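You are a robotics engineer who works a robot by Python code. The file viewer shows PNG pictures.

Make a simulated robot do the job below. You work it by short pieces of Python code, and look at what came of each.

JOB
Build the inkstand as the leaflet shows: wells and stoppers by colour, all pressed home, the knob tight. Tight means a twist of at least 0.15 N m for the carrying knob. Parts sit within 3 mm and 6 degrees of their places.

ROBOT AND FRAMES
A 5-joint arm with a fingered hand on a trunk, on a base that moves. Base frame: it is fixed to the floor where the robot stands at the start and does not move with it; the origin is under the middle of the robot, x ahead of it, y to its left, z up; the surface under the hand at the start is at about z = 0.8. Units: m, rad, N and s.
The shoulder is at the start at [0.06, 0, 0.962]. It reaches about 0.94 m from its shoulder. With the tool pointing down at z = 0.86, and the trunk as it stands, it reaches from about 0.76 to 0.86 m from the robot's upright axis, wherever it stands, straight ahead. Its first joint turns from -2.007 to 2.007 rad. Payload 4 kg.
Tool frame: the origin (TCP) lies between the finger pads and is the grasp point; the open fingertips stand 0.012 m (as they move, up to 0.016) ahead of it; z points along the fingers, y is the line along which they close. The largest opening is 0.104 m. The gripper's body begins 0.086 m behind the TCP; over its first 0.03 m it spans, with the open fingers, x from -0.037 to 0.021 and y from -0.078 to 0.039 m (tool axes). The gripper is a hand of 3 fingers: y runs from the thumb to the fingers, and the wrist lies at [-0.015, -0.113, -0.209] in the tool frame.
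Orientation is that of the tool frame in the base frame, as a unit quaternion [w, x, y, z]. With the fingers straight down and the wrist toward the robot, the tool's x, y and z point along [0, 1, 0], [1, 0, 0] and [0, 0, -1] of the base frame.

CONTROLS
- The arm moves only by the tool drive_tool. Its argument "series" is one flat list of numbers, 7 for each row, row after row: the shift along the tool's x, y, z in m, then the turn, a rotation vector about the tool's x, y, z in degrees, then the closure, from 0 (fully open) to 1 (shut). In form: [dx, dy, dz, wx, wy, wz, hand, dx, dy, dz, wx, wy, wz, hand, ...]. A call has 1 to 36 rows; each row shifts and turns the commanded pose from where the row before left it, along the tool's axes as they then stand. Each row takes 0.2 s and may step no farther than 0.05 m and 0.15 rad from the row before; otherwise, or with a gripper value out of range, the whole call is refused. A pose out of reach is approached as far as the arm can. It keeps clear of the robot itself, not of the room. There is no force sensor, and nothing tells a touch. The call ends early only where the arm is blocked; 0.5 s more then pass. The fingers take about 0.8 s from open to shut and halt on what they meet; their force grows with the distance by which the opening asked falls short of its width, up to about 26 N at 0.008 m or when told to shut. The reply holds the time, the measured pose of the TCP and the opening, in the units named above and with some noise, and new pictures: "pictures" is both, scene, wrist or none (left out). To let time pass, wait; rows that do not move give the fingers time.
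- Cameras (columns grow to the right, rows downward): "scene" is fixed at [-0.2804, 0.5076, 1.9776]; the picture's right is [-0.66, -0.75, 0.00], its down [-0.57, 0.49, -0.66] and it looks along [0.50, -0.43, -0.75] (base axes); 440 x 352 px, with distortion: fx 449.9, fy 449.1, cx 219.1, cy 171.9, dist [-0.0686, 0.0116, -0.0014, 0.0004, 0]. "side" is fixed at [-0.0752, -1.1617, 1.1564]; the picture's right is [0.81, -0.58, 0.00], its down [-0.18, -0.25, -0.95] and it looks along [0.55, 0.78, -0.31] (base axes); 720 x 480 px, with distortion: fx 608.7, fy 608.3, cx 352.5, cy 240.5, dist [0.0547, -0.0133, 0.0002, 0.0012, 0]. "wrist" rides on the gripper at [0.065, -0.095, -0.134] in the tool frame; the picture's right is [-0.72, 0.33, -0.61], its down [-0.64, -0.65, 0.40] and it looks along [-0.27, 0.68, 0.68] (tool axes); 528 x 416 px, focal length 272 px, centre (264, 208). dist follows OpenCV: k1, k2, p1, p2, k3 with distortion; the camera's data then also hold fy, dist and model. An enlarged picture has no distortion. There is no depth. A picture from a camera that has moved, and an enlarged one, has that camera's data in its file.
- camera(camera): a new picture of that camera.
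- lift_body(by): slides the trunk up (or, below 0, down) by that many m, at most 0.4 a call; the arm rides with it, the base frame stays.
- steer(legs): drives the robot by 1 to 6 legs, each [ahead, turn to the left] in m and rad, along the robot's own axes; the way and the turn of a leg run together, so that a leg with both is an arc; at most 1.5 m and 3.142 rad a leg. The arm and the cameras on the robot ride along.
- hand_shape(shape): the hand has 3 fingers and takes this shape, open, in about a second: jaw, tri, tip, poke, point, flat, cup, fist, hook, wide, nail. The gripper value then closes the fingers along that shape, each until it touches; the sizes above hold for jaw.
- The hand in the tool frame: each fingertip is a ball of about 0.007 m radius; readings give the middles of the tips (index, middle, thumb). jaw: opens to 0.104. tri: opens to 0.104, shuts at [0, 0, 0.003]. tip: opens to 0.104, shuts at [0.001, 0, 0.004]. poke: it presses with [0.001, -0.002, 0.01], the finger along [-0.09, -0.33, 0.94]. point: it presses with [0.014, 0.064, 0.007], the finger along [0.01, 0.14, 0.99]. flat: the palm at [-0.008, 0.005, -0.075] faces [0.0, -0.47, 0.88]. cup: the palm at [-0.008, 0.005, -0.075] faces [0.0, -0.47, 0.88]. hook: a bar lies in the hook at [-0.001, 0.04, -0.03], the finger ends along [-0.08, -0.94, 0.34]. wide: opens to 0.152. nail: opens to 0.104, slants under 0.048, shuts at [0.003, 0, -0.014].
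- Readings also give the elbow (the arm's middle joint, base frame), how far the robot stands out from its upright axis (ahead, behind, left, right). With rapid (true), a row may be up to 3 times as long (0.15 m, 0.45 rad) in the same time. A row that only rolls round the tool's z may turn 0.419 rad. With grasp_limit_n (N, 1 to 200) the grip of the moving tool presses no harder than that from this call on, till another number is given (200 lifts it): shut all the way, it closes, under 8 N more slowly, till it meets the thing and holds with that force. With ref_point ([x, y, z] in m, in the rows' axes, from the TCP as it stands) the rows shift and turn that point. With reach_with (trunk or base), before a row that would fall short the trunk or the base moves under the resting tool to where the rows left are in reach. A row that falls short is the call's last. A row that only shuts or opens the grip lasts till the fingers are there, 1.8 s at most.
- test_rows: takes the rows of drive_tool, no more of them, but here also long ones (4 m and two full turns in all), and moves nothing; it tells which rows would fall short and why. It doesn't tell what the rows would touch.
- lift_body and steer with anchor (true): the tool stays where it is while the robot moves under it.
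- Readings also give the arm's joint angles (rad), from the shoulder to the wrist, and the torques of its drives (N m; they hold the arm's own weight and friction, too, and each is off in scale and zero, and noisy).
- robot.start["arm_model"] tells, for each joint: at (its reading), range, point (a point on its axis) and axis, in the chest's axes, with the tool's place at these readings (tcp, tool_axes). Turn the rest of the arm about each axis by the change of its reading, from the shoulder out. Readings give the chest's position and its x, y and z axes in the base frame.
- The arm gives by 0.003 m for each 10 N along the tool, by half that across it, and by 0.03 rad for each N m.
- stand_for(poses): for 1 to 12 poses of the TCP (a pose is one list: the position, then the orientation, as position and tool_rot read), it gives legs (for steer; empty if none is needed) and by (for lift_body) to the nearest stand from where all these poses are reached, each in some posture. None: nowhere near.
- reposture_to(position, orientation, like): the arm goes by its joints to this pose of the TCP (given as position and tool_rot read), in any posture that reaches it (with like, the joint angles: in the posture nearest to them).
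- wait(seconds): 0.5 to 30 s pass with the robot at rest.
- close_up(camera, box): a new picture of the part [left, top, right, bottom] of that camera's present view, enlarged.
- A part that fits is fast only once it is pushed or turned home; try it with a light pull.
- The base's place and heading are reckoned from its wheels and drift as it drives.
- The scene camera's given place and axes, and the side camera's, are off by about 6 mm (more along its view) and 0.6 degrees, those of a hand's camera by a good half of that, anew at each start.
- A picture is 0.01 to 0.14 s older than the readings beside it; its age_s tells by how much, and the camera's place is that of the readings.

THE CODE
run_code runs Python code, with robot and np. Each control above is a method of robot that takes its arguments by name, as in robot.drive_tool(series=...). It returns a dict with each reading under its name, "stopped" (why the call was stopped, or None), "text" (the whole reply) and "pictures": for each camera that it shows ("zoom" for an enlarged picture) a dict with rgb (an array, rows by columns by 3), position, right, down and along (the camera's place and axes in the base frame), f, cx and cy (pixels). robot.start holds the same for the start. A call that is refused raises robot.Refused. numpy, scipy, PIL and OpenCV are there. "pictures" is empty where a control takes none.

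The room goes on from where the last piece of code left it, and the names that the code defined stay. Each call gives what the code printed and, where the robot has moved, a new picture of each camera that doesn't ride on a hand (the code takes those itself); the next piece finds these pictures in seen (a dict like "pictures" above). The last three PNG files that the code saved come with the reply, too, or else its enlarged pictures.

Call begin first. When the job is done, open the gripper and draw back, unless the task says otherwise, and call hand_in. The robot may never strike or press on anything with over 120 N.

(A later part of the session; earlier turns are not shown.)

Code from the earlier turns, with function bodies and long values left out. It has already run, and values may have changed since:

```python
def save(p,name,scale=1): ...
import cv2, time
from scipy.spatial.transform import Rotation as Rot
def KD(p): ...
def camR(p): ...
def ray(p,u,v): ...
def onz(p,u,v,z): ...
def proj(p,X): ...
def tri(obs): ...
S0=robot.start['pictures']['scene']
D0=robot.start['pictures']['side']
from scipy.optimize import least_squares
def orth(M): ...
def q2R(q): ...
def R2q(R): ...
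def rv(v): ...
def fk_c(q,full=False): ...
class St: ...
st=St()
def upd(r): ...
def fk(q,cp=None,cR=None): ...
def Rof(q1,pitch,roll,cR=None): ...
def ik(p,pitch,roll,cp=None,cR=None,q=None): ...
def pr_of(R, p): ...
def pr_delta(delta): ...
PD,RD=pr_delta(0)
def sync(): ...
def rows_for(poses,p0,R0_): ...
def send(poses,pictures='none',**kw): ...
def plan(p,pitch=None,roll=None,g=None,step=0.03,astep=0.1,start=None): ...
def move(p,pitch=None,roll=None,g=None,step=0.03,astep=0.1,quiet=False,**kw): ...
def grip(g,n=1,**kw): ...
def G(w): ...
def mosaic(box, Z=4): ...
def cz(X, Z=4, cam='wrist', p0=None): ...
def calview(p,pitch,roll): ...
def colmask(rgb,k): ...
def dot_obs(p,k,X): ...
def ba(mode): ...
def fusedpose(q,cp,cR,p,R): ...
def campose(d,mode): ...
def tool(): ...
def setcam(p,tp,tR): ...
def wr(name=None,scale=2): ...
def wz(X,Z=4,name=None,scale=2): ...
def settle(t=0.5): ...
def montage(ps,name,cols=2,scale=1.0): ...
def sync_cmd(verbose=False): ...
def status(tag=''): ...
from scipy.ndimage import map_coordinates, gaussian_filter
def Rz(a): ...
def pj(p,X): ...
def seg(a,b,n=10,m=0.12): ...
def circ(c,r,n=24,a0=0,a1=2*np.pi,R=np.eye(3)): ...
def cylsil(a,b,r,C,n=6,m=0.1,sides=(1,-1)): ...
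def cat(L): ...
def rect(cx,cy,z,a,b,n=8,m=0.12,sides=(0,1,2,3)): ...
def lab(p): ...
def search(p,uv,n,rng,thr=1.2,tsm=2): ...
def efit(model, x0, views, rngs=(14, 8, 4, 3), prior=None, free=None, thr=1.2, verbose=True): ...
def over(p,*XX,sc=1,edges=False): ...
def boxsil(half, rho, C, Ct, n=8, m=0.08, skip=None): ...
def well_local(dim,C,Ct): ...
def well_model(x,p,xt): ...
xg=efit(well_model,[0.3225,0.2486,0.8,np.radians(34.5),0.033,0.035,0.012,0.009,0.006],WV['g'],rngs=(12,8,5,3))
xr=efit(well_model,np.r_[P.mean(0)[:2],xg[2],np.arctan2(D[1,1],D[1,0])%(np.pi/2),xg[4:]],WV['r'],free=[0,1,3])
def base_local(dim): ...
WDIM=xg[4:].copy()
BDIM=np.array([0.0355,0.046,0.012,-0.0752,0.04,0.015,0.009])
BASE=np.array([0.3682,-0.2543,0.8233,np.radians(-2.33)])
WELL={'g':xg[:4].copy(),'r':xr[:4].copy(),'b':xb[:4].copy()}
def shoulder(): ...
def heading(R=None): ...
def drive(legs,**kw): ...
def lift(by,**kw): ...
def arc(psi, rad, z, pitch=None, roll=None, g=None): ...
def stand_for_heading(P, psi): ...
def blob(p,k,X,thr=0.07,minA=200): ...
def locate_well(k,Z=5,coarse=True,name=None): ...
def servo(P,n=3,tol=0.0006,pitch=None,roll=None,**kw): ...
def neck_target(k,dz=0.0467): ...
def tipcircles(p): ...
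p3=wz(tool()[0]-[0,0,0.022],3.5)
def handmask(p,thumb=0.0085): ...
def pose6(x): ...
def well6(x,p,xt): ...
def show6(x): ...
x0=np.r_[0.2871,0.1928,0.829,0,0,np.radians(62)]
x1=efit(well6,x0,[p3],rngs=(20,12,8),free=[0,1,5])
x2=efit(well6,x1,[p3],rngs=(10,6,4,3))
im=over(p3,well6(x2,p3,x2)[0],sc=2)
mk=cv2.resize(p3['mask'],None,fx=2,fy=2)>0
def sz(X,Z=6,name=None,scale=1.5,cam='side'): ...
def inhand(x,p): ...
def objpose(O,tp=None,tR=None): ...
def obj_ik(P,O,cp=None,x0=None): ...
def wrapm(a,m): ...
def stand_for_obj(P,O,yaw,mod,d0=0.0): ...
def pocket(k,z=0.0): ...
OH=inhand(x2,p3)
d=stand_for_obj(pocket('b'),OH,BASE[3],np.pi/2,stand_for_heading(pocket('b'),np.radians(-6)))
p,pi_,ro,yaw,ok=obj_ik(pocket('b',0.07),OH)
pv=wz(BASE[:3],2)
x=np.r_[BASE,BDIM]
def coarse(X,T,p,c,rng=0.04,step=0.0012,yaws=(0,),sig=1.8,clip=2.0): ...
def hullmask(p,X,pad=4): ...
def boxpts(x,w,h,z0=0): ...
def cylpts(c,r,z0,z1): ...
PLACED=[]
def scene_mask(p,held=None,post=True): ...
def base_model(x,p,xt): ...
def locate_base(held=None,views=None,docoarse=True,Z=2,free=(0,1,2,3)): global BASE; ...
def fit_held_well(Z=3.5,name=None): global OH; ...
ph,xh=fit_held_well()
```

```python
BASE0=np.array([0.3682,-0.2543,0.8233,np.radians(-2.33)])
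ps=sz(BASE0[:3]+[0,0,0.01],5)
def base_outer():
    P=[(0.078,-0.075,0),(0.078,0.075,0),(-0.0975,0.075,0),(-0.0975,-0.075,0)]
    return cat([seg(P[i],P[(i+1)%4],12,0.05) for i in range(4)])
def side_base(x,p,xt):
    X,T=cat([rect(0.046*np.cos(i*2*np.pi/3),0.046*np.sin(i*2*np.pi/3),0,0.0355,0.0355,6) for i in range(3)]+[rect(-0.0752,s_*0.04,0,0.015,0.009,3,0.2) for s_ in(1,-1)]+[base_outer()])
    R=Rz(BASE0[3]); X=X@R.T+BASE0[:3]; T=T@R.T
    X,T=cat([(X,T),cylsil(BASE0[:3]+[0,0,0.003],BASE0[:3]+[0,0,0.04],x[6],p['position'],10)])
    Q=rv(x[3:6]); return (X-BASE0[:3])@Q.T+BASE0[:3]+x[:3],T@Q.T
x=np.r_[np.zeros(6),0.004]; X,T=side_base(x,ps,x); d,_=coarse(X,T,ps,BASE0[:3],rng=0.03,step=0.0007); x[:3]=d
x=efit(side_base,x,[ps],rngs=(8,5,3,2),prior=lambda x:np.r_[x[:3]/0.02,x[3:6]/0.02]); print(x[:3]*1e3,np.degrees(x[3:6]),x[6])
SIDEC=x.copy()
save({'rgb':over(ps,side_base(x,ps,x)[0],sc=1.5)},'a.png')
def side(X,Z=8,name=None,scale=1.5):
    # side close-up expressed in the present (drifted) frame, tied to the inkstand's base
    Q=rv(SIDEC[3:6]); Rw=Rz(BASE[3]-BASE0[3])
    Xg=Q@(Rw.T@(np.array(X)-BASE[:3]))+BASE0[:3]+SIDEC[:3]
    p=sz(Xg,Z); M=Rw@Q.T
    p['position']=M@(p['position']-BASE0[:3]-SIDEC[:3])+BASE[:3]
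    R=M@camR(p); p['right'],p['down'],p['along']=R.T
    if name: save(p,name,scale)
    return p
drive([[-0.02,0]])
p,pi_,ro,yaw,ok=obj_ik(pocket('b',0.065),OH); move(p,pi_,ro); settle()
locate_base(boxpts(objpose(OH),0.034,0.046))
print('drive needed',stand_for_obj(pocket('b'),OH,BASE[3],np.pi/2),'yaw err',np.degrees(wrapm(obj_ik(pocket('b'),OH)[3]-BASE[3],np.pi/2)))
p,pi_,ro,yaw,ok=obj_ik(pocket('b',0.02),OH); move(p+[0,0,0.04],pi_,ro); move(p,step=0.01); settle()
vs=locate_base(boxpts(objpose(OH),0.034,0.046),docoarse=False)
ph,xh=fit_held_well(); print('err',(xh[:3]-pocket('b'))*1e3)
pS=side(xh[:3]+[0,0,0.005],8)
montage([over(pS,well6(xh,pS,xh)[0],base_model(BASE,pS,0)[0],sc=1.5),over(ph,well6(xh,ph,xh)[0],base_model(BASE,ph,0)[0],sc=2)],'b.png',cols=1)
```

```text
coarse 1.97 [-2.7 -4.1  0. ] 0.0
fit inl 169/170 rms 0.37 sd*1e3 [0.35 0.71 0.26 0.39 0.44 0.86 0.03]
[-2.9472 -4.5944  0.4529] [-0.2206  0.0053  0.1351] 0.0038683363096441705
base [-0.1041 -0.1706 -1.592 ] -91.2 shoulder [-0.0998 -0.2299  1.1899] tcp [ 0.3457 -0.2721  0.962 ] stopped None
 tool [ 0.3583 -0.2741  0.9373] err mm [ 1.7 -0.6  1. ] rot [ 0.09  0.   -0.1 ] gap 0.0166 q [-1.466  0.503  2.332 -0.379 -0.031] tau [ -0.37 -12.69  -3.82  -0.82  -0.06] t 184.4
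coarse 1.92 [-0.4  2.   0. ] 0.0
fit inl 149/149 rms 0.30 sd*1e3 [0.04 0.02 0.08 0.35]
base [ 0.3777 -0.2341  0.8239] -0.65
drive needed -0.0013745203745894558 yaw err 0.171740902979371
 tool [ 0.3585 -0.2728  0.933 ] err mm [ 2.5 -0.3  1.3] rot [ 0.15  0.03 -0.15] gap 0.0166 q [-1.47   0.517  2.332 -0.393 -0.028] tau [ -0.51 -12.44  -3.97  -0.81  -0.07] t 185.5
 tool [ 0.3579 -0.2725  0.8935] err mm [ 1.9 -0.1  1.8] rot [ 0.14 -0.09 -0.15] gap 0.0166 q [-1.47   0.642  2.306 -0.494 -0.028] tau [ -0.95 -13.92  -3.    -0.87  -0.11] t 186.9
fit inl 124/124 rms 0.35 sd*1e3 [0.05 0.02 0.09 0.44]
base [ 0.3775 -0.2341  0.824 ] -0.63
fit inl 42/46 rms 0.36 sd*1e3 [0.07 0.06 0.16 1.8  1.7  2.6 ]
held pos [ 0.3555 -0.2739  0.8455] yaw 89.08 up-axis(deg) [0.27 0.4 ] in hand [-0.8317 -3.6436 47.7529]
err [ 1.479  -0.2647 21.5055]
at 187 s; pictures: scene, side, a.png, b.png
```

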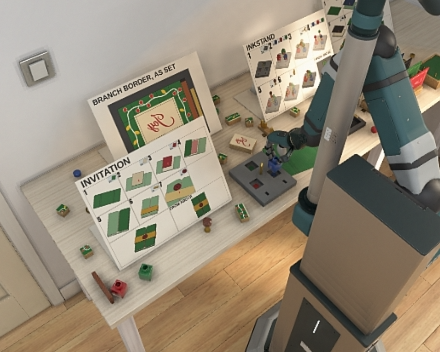

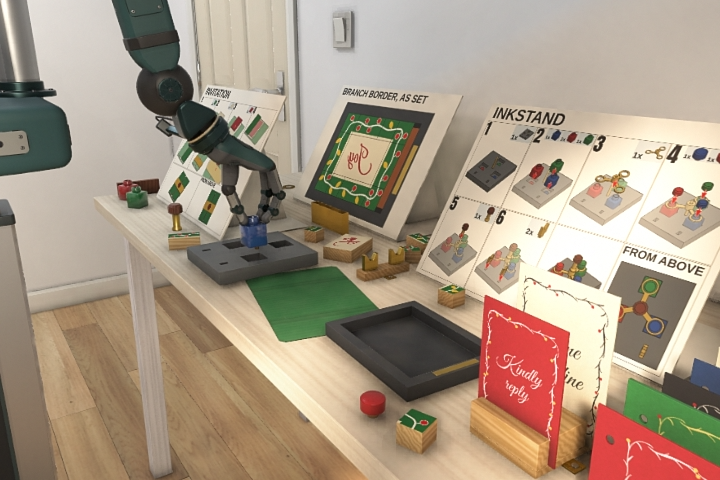

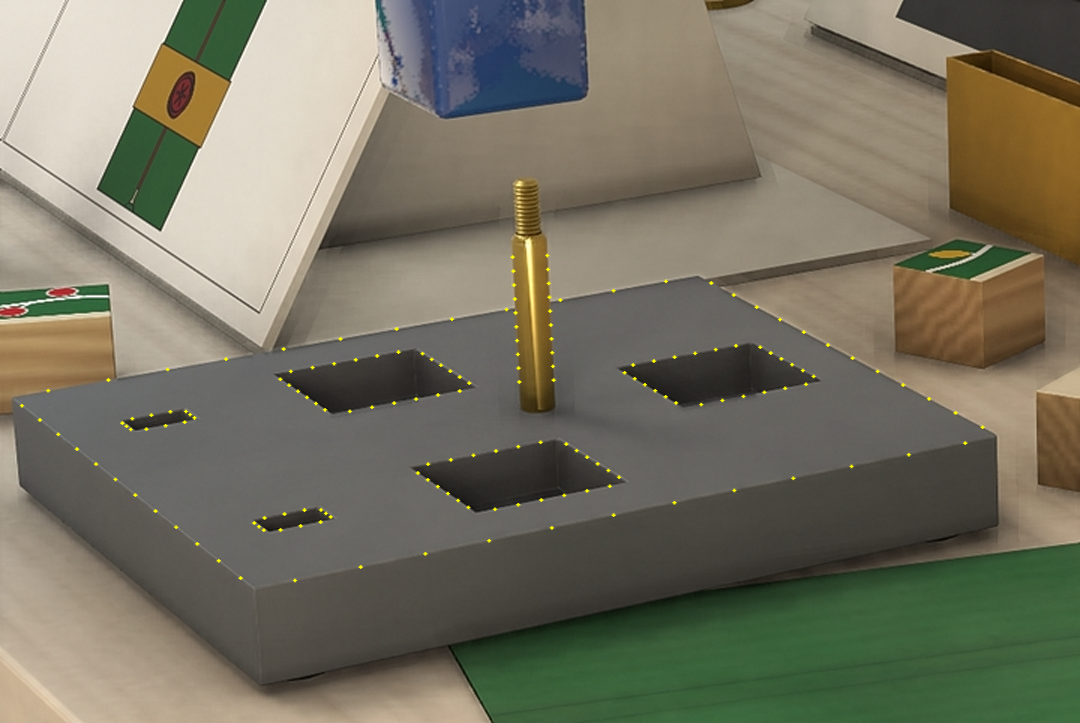

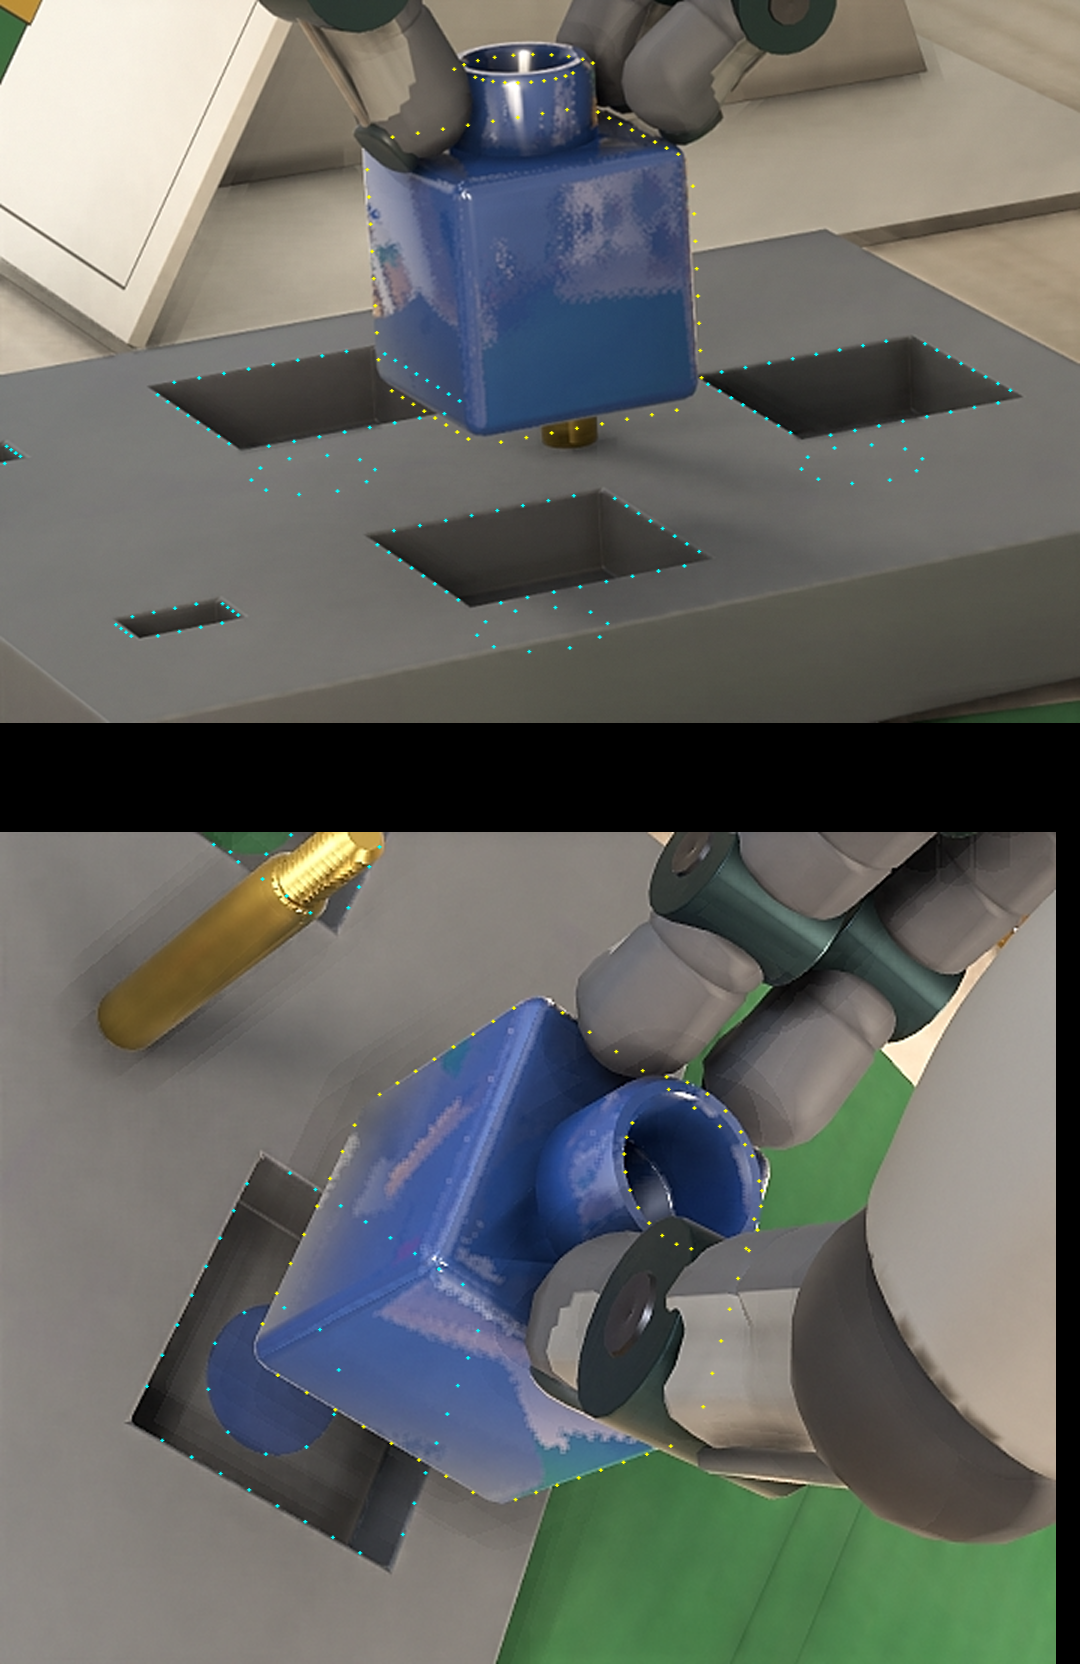

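```python
def measure_well(k,name=None,zb=2.2):
    global OH
    x0=objpose(OH)
    locate_base(boxpts(x0,0.034,0.046),docoarse=False,Z=zb)
    p=wz(x0[:3]+[0,0,0.018],3.5); p['mask']=handmask(p); s_=side(x0[:3]+[0,0,0.015],8)
    def mdl(x,v,xt):
        X,T=well6(x,v,xt); Xt,_=well6(xt,v,xt); keep=Xt[:,2]>BASE[2]+0.0005
        return X[keep],T[keep]
    x=efit(mdl,x0,[p,s_],rngs=(10,6,4,3)); OH=inhand(x,p); e=x[:3]-pocket(k)
    R=rv(x[3:6]); print('WELL err mm',np.round(e*1e3,2),'yaw',np.degrees(wrapm(np.arctan2(R[1,0],R[0,0])-BASE[3],np.pi/2)).round(2),'tilt',np.degrees(R[:2,2]).round(2),'in hand',OH[0]*1e3)
    if name: montage([over(s_,mdl(x,s_,x)[0],sc=1.4),over(p,mdl(x,p,x)[0],base_model(BASE,p,0)[0],sc=1.6)],name,cols=1)
    return e
def nudge(d,**kw): move(st.pc+np.array(d),quiet=True,**kw); settle()
e=measure_well('b')
nudge([-e[0],-e[1],0.004-e[2]],step=0.006)
e=measure_well('b')
if np.abs(e[:2]).max()>0.0003:
    nudge([-e[0],-e[1],0]); 
e=measure_well('b','a.png')
```

```text
fit inl 119/119 rms 0.38 sd*1e3 [0.05 0.02 0.09 0.48]
base [ 0.3775 -0.2341  0.824 ] -0.63
fit inl 95/108 rms 0.68 sd*1e3 [0.08 0.07 0.04 2.65 3.81 4.69]
WELL err mm [ 1.12  0.03 22.68] yaw -1.03 tilt [-0.08  0.85] in hand [-0.5806 -3.9951 46.5047]
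fit inl 98/98 rms 0.37 sd*1e3 [0.06 0.02 0.09 0.59]
base [ 0.3776 -0.2337  0.824 ] -0.54
fit inl 98/111 rms 0.75 sd*1e3 [0.07 0.08 0.06 2.77 3.95 5.37]
WELL err mm [-0.73  0.02  3.03] yaw -1.28 tilt [-0.11  0.69] in hand [-0.4885 -4.0312 46.5515]
fit inl 92/93 rms 0.40 sd*1e3 [0.08 0.03 0.13 0.58]
base [ 0.3778 -0.234   0.8243] -0.69
fit inl 94/111 rms 0.70 sd*1e3 [0.07 0.08 0.05 2.55 3.66 5.22]
WELL err mm [1.07 0.22 2.45] yaw -1.26 tilt [-0.19  0.79] in hand [-0.4564 -4.1245 46.3791]
at 190 s; pictures: scene, side, a.png
```

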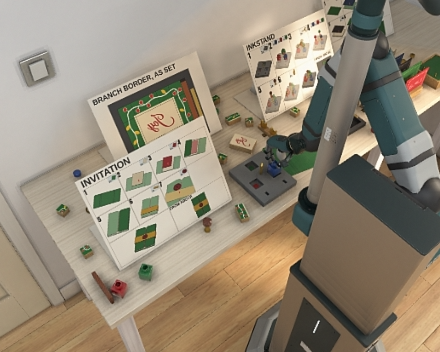

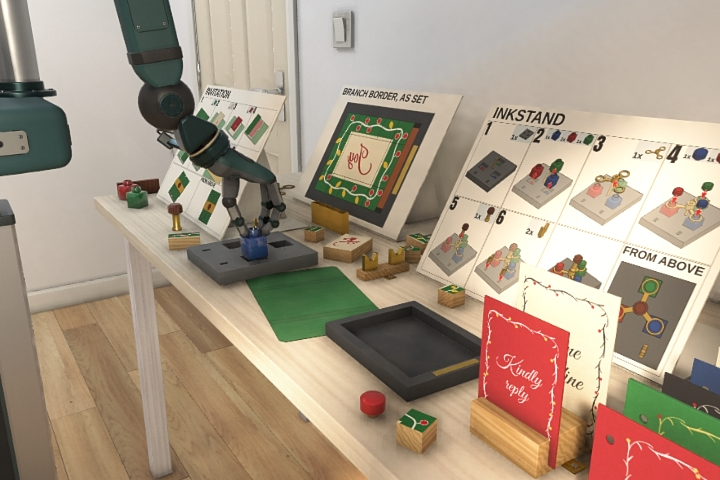

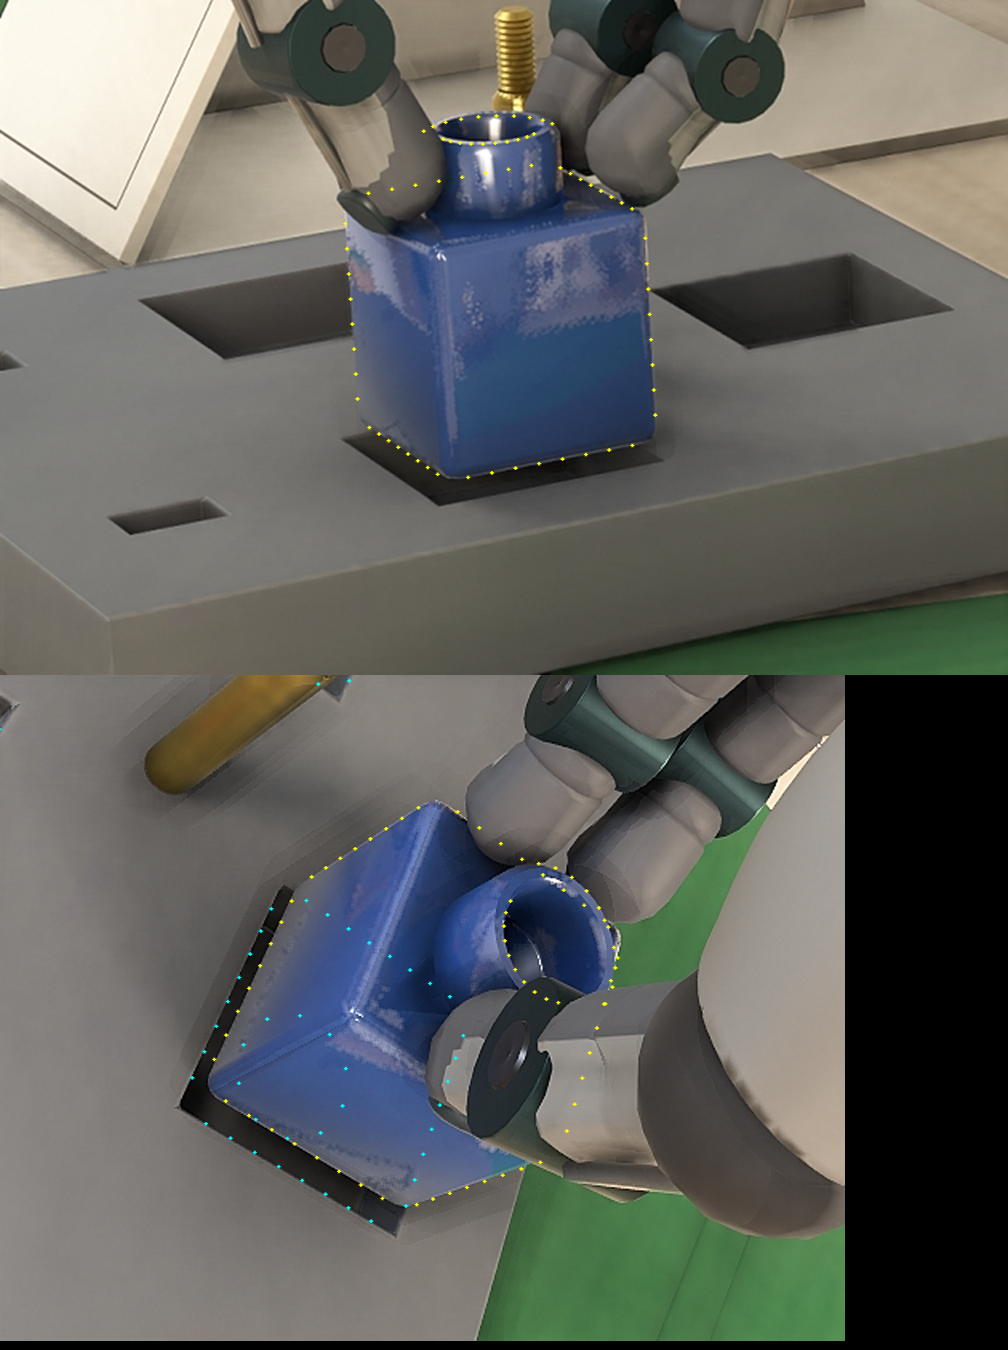

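```python
import io, contextlib
def quiet(f,*a,**k):
    b=io.StringIO()
    with contextlib.redirect_stdout(b): r=f(*a,**k)
    L=[l for l in b.getvalue().splitlines() if l[:4].isupper() and l[:4].isalpha()]
    for l in L: print(l)
    return r
nudge([-0.0006,-0.0001,-0.001]); e=quiet(measure_well,'b')
for i in range(3):
    if np.abs(e[:2]).max()<0.00055: break
    nudge([-e[0]*0.5,-e[1]*0.5,0]); e=quiet(measure_well,'b')
nudge([-e[0]*0.4,-e[1]*0.4,-e[2]-0.003],step=0.0015); e=quiet(measure_well,'b','a.png'); status()
```

```text
WELL err mm [0.06 0.05 1.7 ] yaw -1.36 tilt [-0.21  0.84] in hand [-0.4452 -4.0983 46.3623]
WELL err mm [-0.2   0.72 -3.09] yaw -1.73 tilt [-0.08  0.7 ] in hand [-0.3669 -4.0688 46.3771]
 tool [ 0.3565 -0.2721  0.8677] err mm [1.6 0.5 0.4] rot [ 0.15 -0.   -0.11] gap 0.0166 q [-1.47   0.724  2.286 -0.555 -0.028] tau [ -0.56 -15.05  -2.54  -0.77  -0.14] t 192.9
at 193 s; pictures: scene, side, a.png
```

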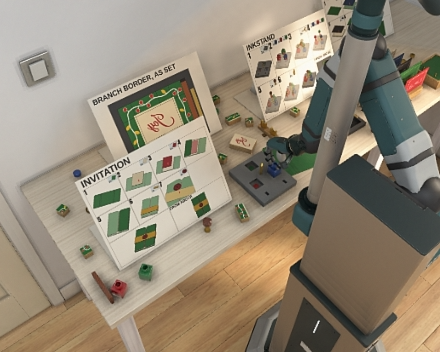

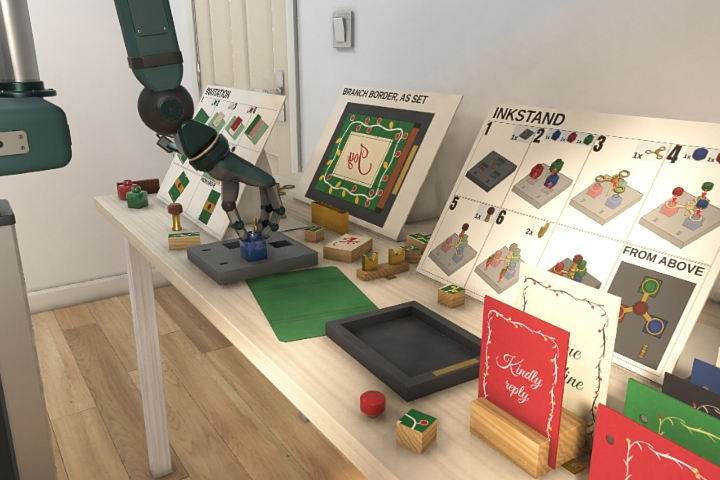

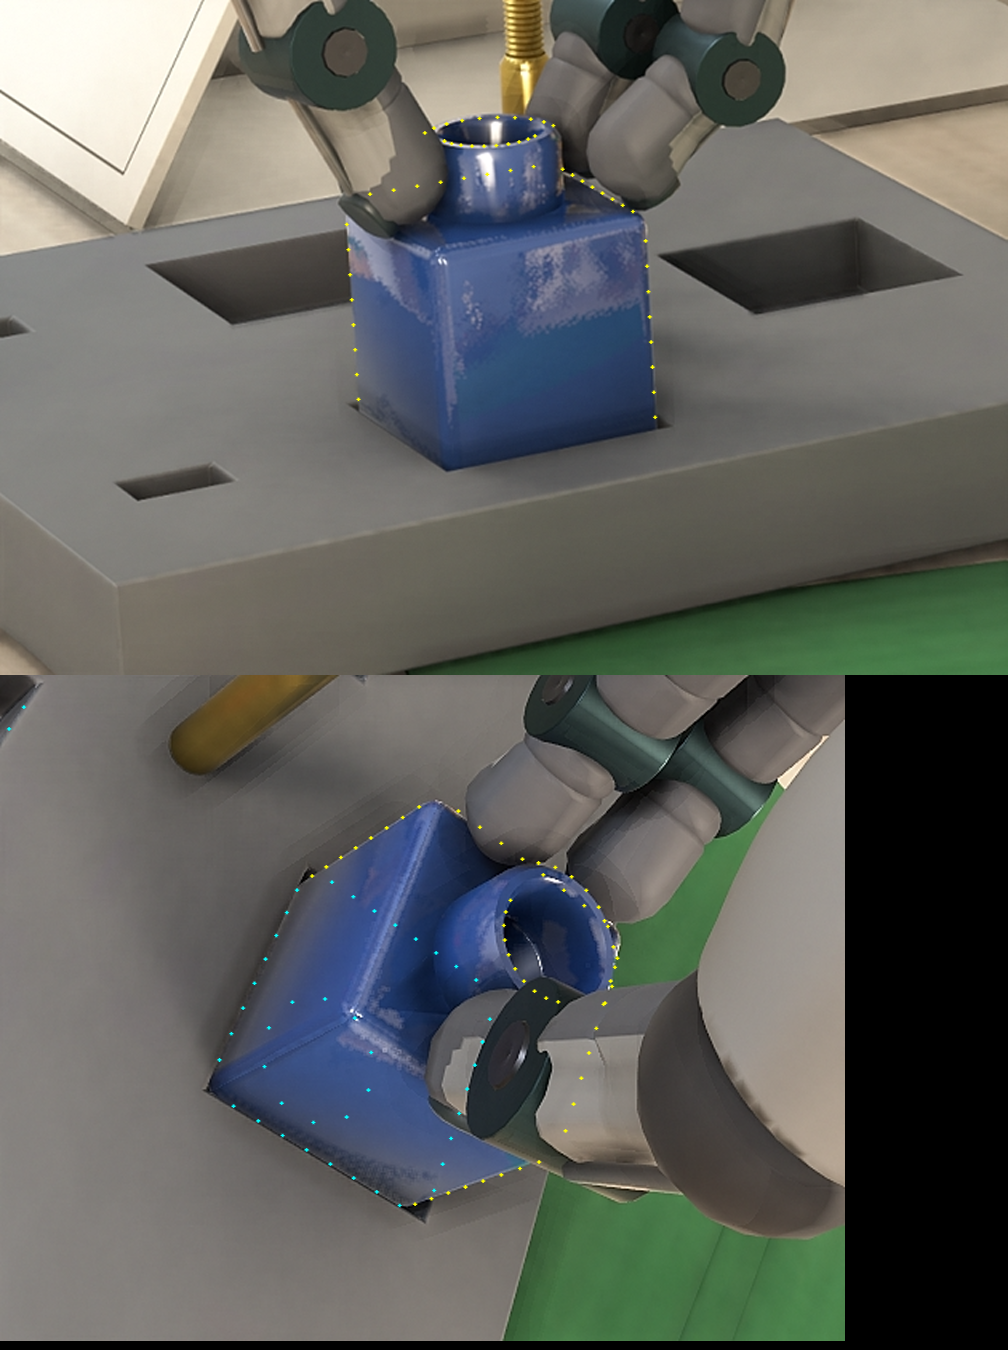

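```python
def tau(n=2):
    L=[]
    for i in range(n): settle(); L.append(st.tau)
    return np.mean(L,0)
def radial(): d=st.p-shoulder(); return np.hypot(d[0],d[1])
t0=tau(3); print(t0)
def fz(): return (st.tau[1]-t0[1])/radial()
for dz in [0.003,0.003,0.002,0.002,0.002,0.002]:
    nudge([0,-0.0001,-dz],step=0.0015); print('cmd z',st.pc[2].round(4),'z',tool()[0][2].round(4),'F',fz().round(1),st.tau-t0)
e=quiet(measure_well,'b','a.png')
```

```text
[ -0.5067 -14.3933  -2.4467  -0.7433  -0.0333]
cmd z 0.8643 z 0.8642 F -0.6 [-0.1033 -0.2867  0.0267 -0.0267 -0.1667]
cmd z 0.8613 z 0.8614 F -0.3 [ 0.1967 -0.1567 -0.1333 -0.0667 -0.1267]
cmd z 0.8593 z 0.8596 F -0.1 [-0.1233 -0.0567 -0.0233  0.0733 -0.0767]
cmd z 0.8573 z 0.8594 F 1.9 [-0.4133  0.8933  1.1867  0.3433 -0.0867]
cmd z 0.8553 z 0.8587 F 7.5 [-0.9933  3.4333  1.5867  1.0033 -0.0767]
cmd z 0.8533 z 0.8581 F 12.6 [-0.4733  5.7633  2.5367  1.5333 -0.1767]
WELL err mm [ -0.16  -0.33 -11.42] yaw -1.1 tilt [0.46 0.54] in hand [-0.5665 -4.7359 45.9565]
at 202 s; pictures: scene, side, a.png
```

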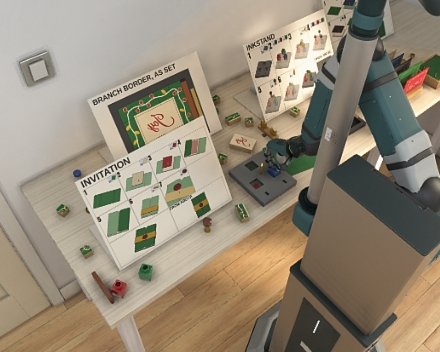

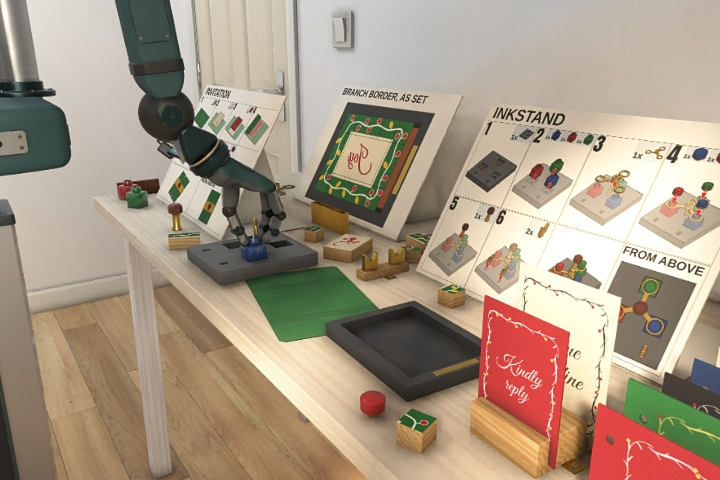

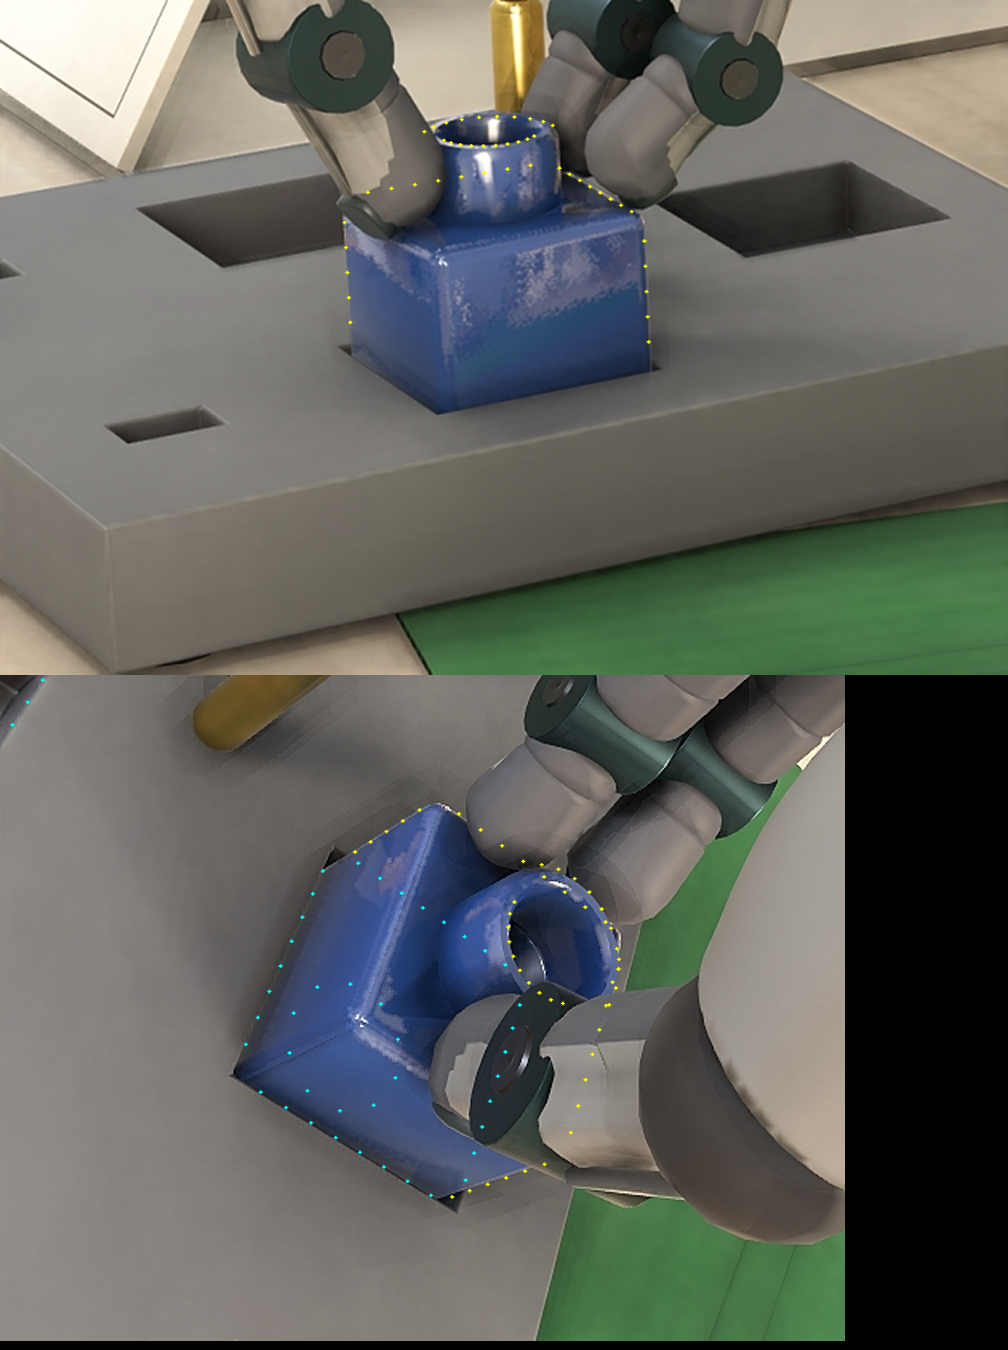

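```python
for dz in [0.002,0.002,0.002]:
    nudge([0,0,-dz],step=0.0015); print('cmd z',st.pc[2].round(4),'z',tool()[0][2].round(4),'F',fz().round(1),st.tau-t0,st.gap)
e=quiet(measure_well,'b')
for dz in [0.006,0.005,0.002,0.001,0.001]:
    nudge([0,0,dz],step=0.003); print('cmd z',st.pc[2].round(4),'z',tool()[0][2].round(4),'F',fz().round(1),st.tau-t0,st.gap)
e=quiet(measure_well,'b','a.png')
```

```text
cmd z 0.8513 z 0.8579 F 12.6 [ 0.1467  5.7733  2.0467  1.3933 -0.1767] 0.0174
cmd z 0.8493 z 0.8585 F 17.4 [ 0.0267  8.0233  2.4367  1.6733 -0.2167] 0.0175
cmd z 0.8473 z 0.8584 F 22.2 [ 0.0967 10.2433  2.8267  2.1333 -0.2867] 0.0176
WELL err mm [  0.4   -0.15 -11.31] yaw -1.29 tilt [-0.47  0.12] in hand [-0.1924 -4.9385 45.2956]
cmd z 0.8533 z 0.8582 F 11.5 [ 0.2067  5.3133  0.9467  0.9133 -0.1767] 0.0176
cmd z 0.8583 z 0.8588 F 1.0 [-0.6433  0.4733  0.5967  0.1633 -0.0467] 0.0175
cmd z 0.8603 z 0.8612 F 1.2 [ 0.0767  0.5333  0.1967 -0.0567 -0.0467] 0.0175
cmd z 0.8613 z 0.8605 F -0.8 [-0.3833 -0.3467 -0.1133  0.0033  0.0233] 0.0175
cmd z 0.8623 z 0.8626 F -0.2 [ 0.1067 -0.0867  0.0867  0.0033 -0.0467] 0.0175
WELL err mm [-0.3  -0.5  -8.09] yaw -1.59 tilt [0.15 0.42] in hand [-0.1274 -4.6839 45.8384]
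at 210 s; pictures: scene, side, a.png
```

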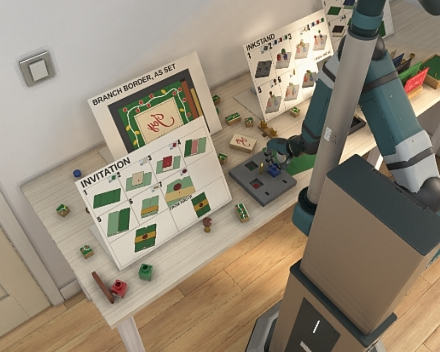

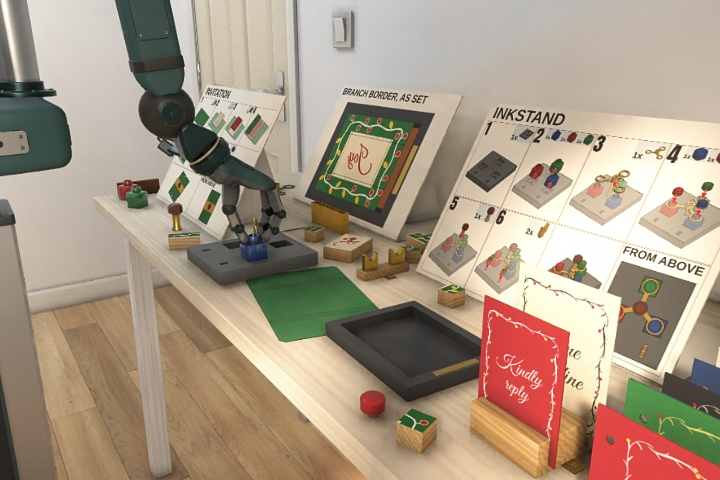

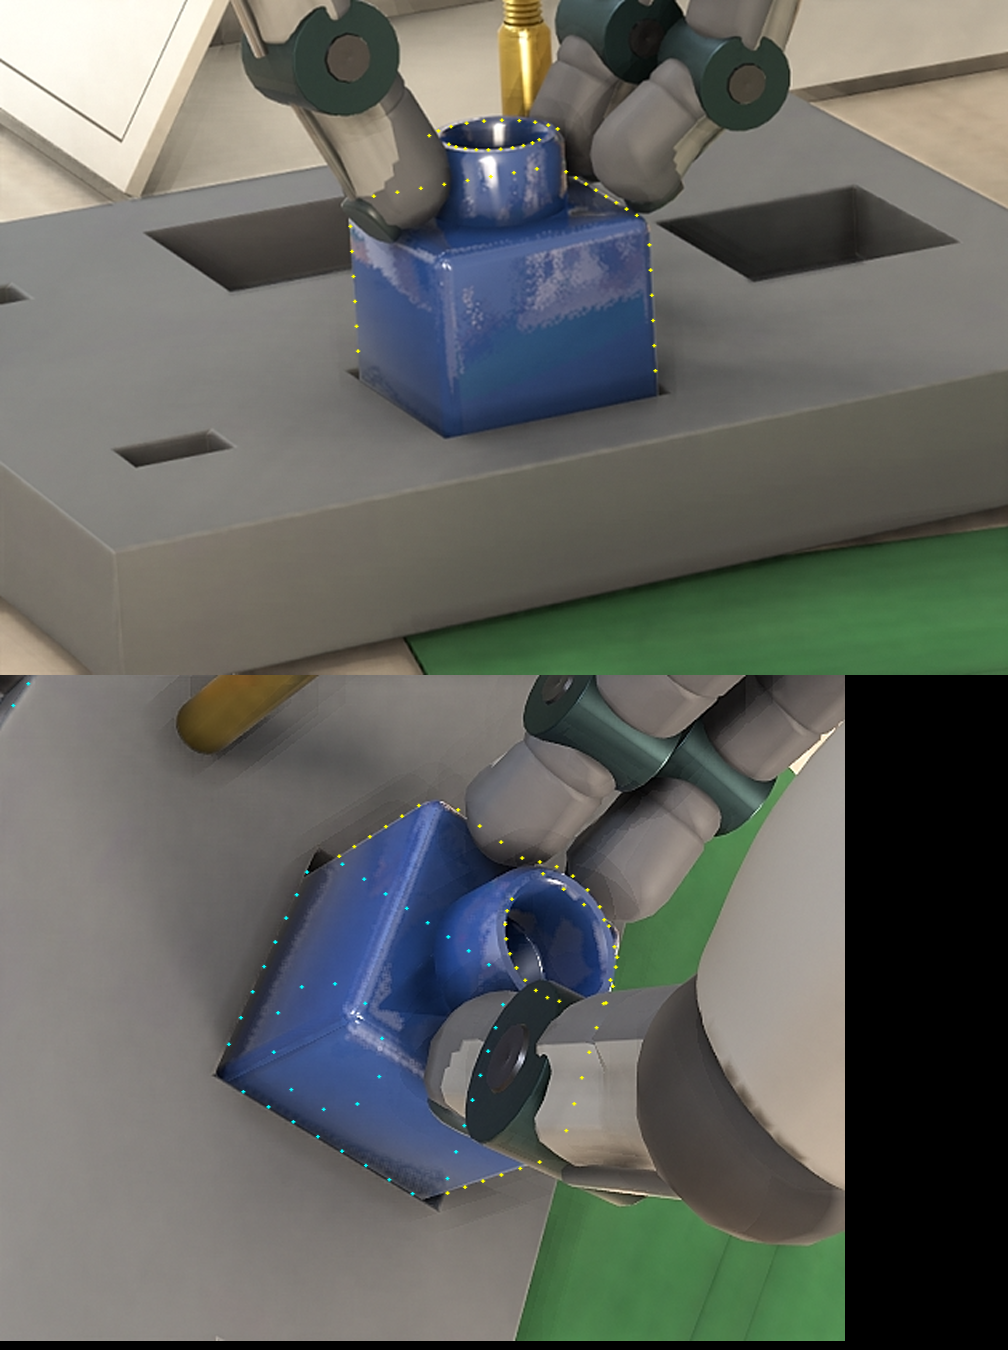

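```python
nudge([0.0002,0.0003,-0.007],step=0.002); print('F',fz().round(1)); nudge([0,0,0.003])
grip(G(0.03)); move(st.pc+[0,0,0.03],step=0.01); move(st.pc+[-0.02,0,0.07]); PLACED.append('b')
sv=side(pocket('b',0.015),7)
WELL['r']=xr[:4].copy(); WELL['g']=xg[:4].copy()
# pick heading for red: place heading about -25 -> pick about +3
d=stand_for_heading(WELL['r'][:3]+[0,0,0.04],np.radians(8)); print(d)
move([0.32,shoulder()[1],0.99],PD,RD)
drive([[d,0]])
move(WELL['r'][:3]+[-0.01,-0.01,0.13],PD,RD); settle()
w=wr('b.png'); save(sv,'a.png')
```

```text
F 6.4
grip 0.7115384615384615 gap 0.0322 tips [[0.0074, 0.0219, 0.004], [-0.0093, 0.0215, 0.0045], [0.0018, -0.025, 0.0032]]
 tool [ 0.3554 -0.2735  0.8879] err mm [ 0.3 -0.6 -0.4] rot [ 0.04 -0.1  -0.11] gap 0.0319 q [-1.466  0.656  2.307 -0.51  -0.031] tau [ -0.45 -13.59  -2.78  -0.6   -0.1 ] t 214.9
 tool [ 0.3362 -0.2736  0.9588] err mm [ 1.1 -0.7  0.5] rot [-0.17 -0.09  0.2 ] gap 0.0319 q [-1.461  0.401  2.41  -0.358 -0.037] tau [ -0.29 -11.14  -3.88  -0.63  -0.15] t 216.5
-0.4896801393523135
 tool [ 0.3212 -0.2299  0.9907] err mm [ 1.2 -0.5  0.7] rot [ 0.03  0.03 -0.  ] gap 0.0319 q [-1.557  0.267  2.442 -0.213  0.   ] tau [-1.   -9.32 -4.3  -0.72 -0.03] t 217.6
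base [-0.0913  0.3026 -1.587 ] -90.9 shoulder [-0.0927  0.2425  1.188 ] tcp [0.3285 0.2437 0.9912] stopped None
 tool [0.3178 0.3252 0.9276] err mm [ 1.   1.1 -2.5] rot [ 0.15 -0.1   0.03] gap 0.0319 q [-1.752  0.471  2.44  -0.417  0.003] tau [ -0.09 -12.02  -3.12  -0.55  -0.09] t 222.6
at 223 s; pictures: scene, side, b.png, a.png
```

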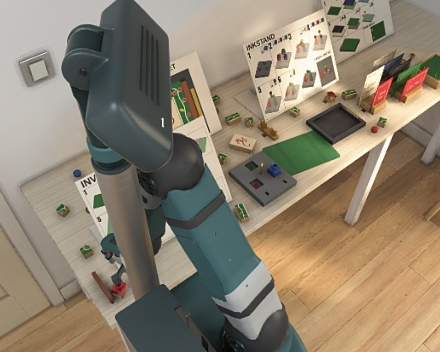

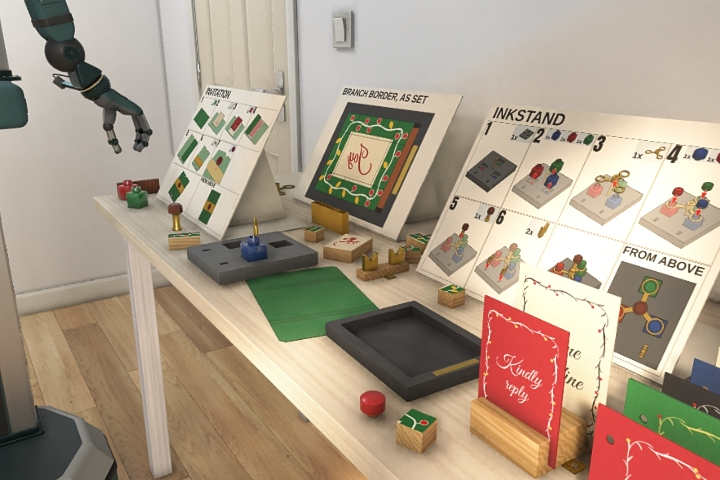

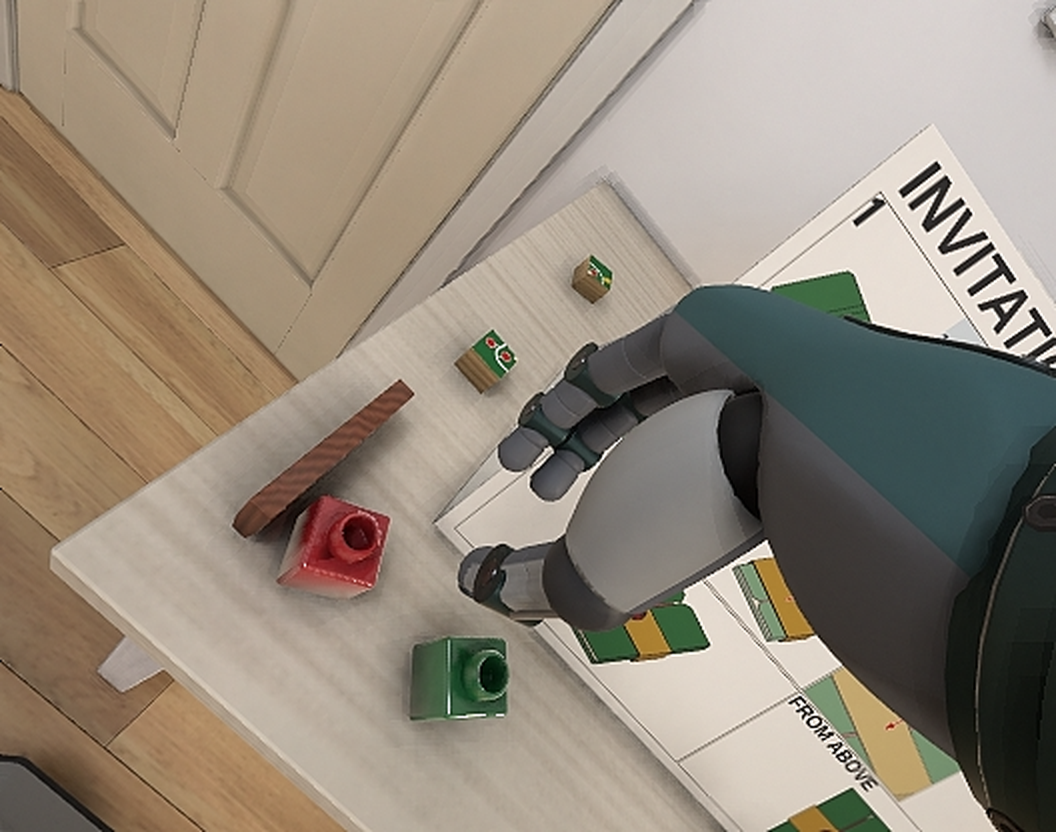

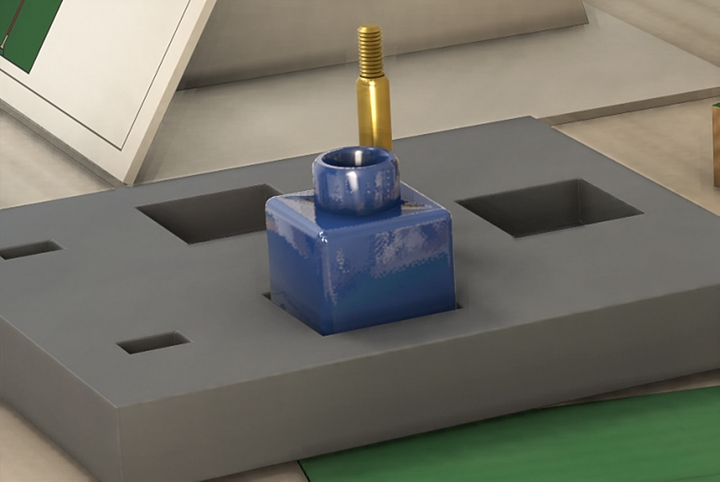

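```python
def pick_well(k,dz=0.0478):
    global OH
    locate_well(k,Z=4)
    move(WELL[k][:3]+[0,0,0.10],g=G(0.032),quiet=True)
    servo(neck_target(k,dz)+[0,0,0.02]); settle()
    locate_well(k,Z=3.5,coarse=True)
    T=neck_target(k,dz); servo(T+[0,0,0.006]); servo(T,step=0.003); settle()
    p1=locate_well(k,Z=3.5,coarse=False); e=neck_target(k,dz)-tool()[0]; print('grasp err',e*1e3)
    if np.abs(e).max()>0.004: print('too far off'); save(p1,'a.png'); return
    grip(1.0,grasp_limit_n=7); grip(1.0,grasp_limit_n=14); settle()
    p2=locate_well(k,Z=3.5,coarse=False); x=np.r_[WELL[k][:3],0,0,WELL[k][3]]; OH=inhand(x,p2)
    move(st.pc+[0,-0.001,0.008],step=0.004,quiet=True); move(st.pc+[0,0,0.05],step=0.015); settle()
    p=wz(objpose(OH)[:3]+[0,0,0.02],3.5); p['mask']=handmask(p); x=efit(well6,objpose(OH),[p],rngs=(16,10,6,4,3)); OH=inhand(x,p); print(show6(x),OH[0]*1e3,st.gap,st.tips)
    montage([p1,p2,over(p,well6(x,p,x)[0]),sz(tool()[0],9)['rgb'][30:446,96:624]],'a.png')
pick_well('r')
```

```text
coarse shift [-0.0149  0.0146] 11290
fit inl 67/68 rms 0.53 sd*1e3 [0.04 0.03 3.81]
r [0.3137 0.348  0.8001] 27.56386294726983
servo left mm [ -0.8   3.2 -12. ] tool [0.314  0.3451 0.8799] head 12.5
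coarse shift [-0.0034  0.0024] 13704
fit inl 59/66 rms 0.48 sd*1e3 [0.03 0.03 3.43]
r [0.3138 0.3482 0.8001] 27.93222242416213
servo left mm [  0.9   4.3 -12.6] tool [0.3123 0.3442 0.8665] head 12.46
servo left mm [  0.6   3.6 -11.8] tool [0.3126 0.345  0.8597] head 12.46
fit inl 56/65 rms 0.68 sd*1e3 [0.05 0.04 5.43]
r [0.3132 0.3478 0.8001] 27.626567643362485
grasp err [  0.3923   3.163  -11.2778]
too far off
at 233 s; pictures: scene, side, a.png
```

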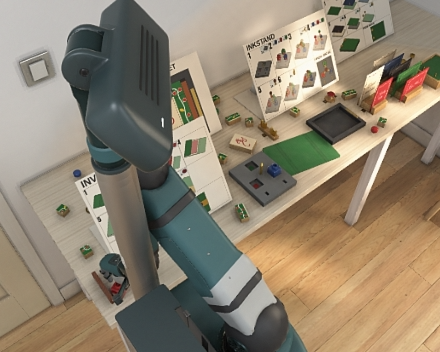

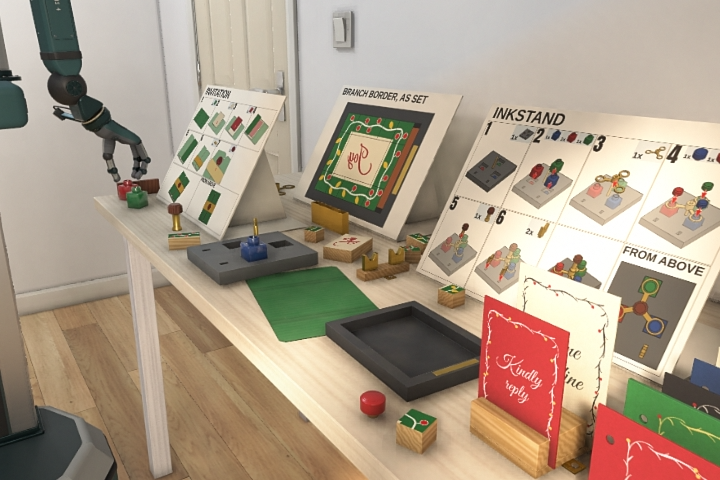

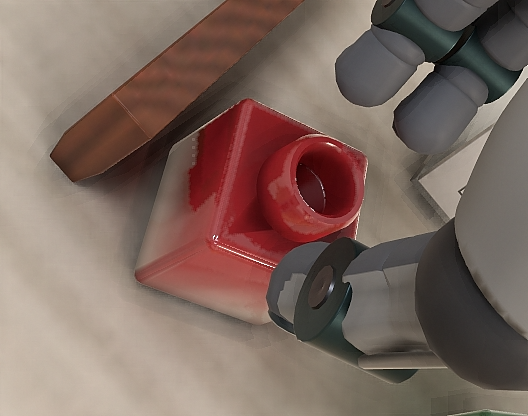

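```python
status(); print(st.r['text']); sync_cmd(True); status()
r=robot.drive_tool(series=[0,0,0,0,0,0,st.g],pictures='none'); upd(r); print(r['text'])
```

```text
tool [0.3122 0.3449 0.8592] err mm [  2.  -13.2  20.9] rot [-0.04  0.11 -1.88] gap 0.0325 q [-1.806  0.714  2.379 -0.595  0.   ] tau [ -0.56 -13.38  -1.73  -0.63  -0.03] t 233.3
clock: 233.3
position: [0.3109, 0.3455, 0.8583]
tool_rot: [0.0, 0.626, 0.779, -0.001]
finger_gap: 0.0325
shape: tri
fingertips: [[0.0074, 0.0219, 0.004], [-0.0096, 0.0232, 0.0034], [-0.0001, -0.0238, 0.0032]]
joint angles: [-1.806, 0.714, 0.0, 2.379, 0.0, -0.595, 0.0]
joint torques: [-0.56, -13.38, -0.15, -1.73, -0.01, -0.63, -0.03]
elbow: [0.1508, 0.2951, 1.4215]
trunk travel left (down, up): [-0.702, 0.288]
robot x, y, heading: [-0.0913, 0.3025, -1.587]
stands out: [0.286, 0.286, 0.466, 0.326]
chest position: [-0.0911, 0.2997, 1.1894]
chest axes: [[-0.0176, -0.9998, 0.0], [0.9998, -0.0176, -0.0002], [0.0002, 0.0, 1.0]]
cmd offset mm [  2.2616 -11.4709  21.3271] deg [-0.1549 -0.0381 -1.741 ]
 tool [0.3122 0.3449 0.8592] err mm [-0.3 -1.7 -0.4] rot [ 0.12  0.14 -0.14] gap 0.0325 q [-1.806  0.714  2.379 -0.595  0.   ] tau [ -0.56 -13.38  -1.73  -0.63  -0.03] t 233.3
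clock: 233.5
position: [0.311, 0.3455, 0.8583]
tool_rot: [-0.001, 0.626, 0.78, -0.002]
finger_gap: 0.0325
shape: tri
fingertips: [[0.0074, 0.0219, 0.004], [-0.0096, 0.0232, 0.0034], [-0.0001, -0.0238, 0.0032]]
joint angles: [-1.806, 0.714, 0.0, 2.379, 0.0, -0.595, 0.0]
joint torques: [-1.02, -13.7, 0.06, -1.6, -0.07, -0.64, -0.04]
elbow: [0.1508, 0.2951, 1.4215]
joints allow a turn about the tool's z of: [0.0, 0.0]
trunk travel left (down, up): [-0.702, 0.288]
robot x, y, heading: [-0.0913, 0.3025, -1.587]
stands out: [0.286, 0.286, 0.466, 0.326]
chest position: [-0.091, 0.2997, 1.1894]
chest axes: [[-0.0176, -0.9998, 0.0], [0.9998, -0.0176, -0.0002], [0.0002, 0.0, 1.0]]
at 234 s; pictures: scene, side
```

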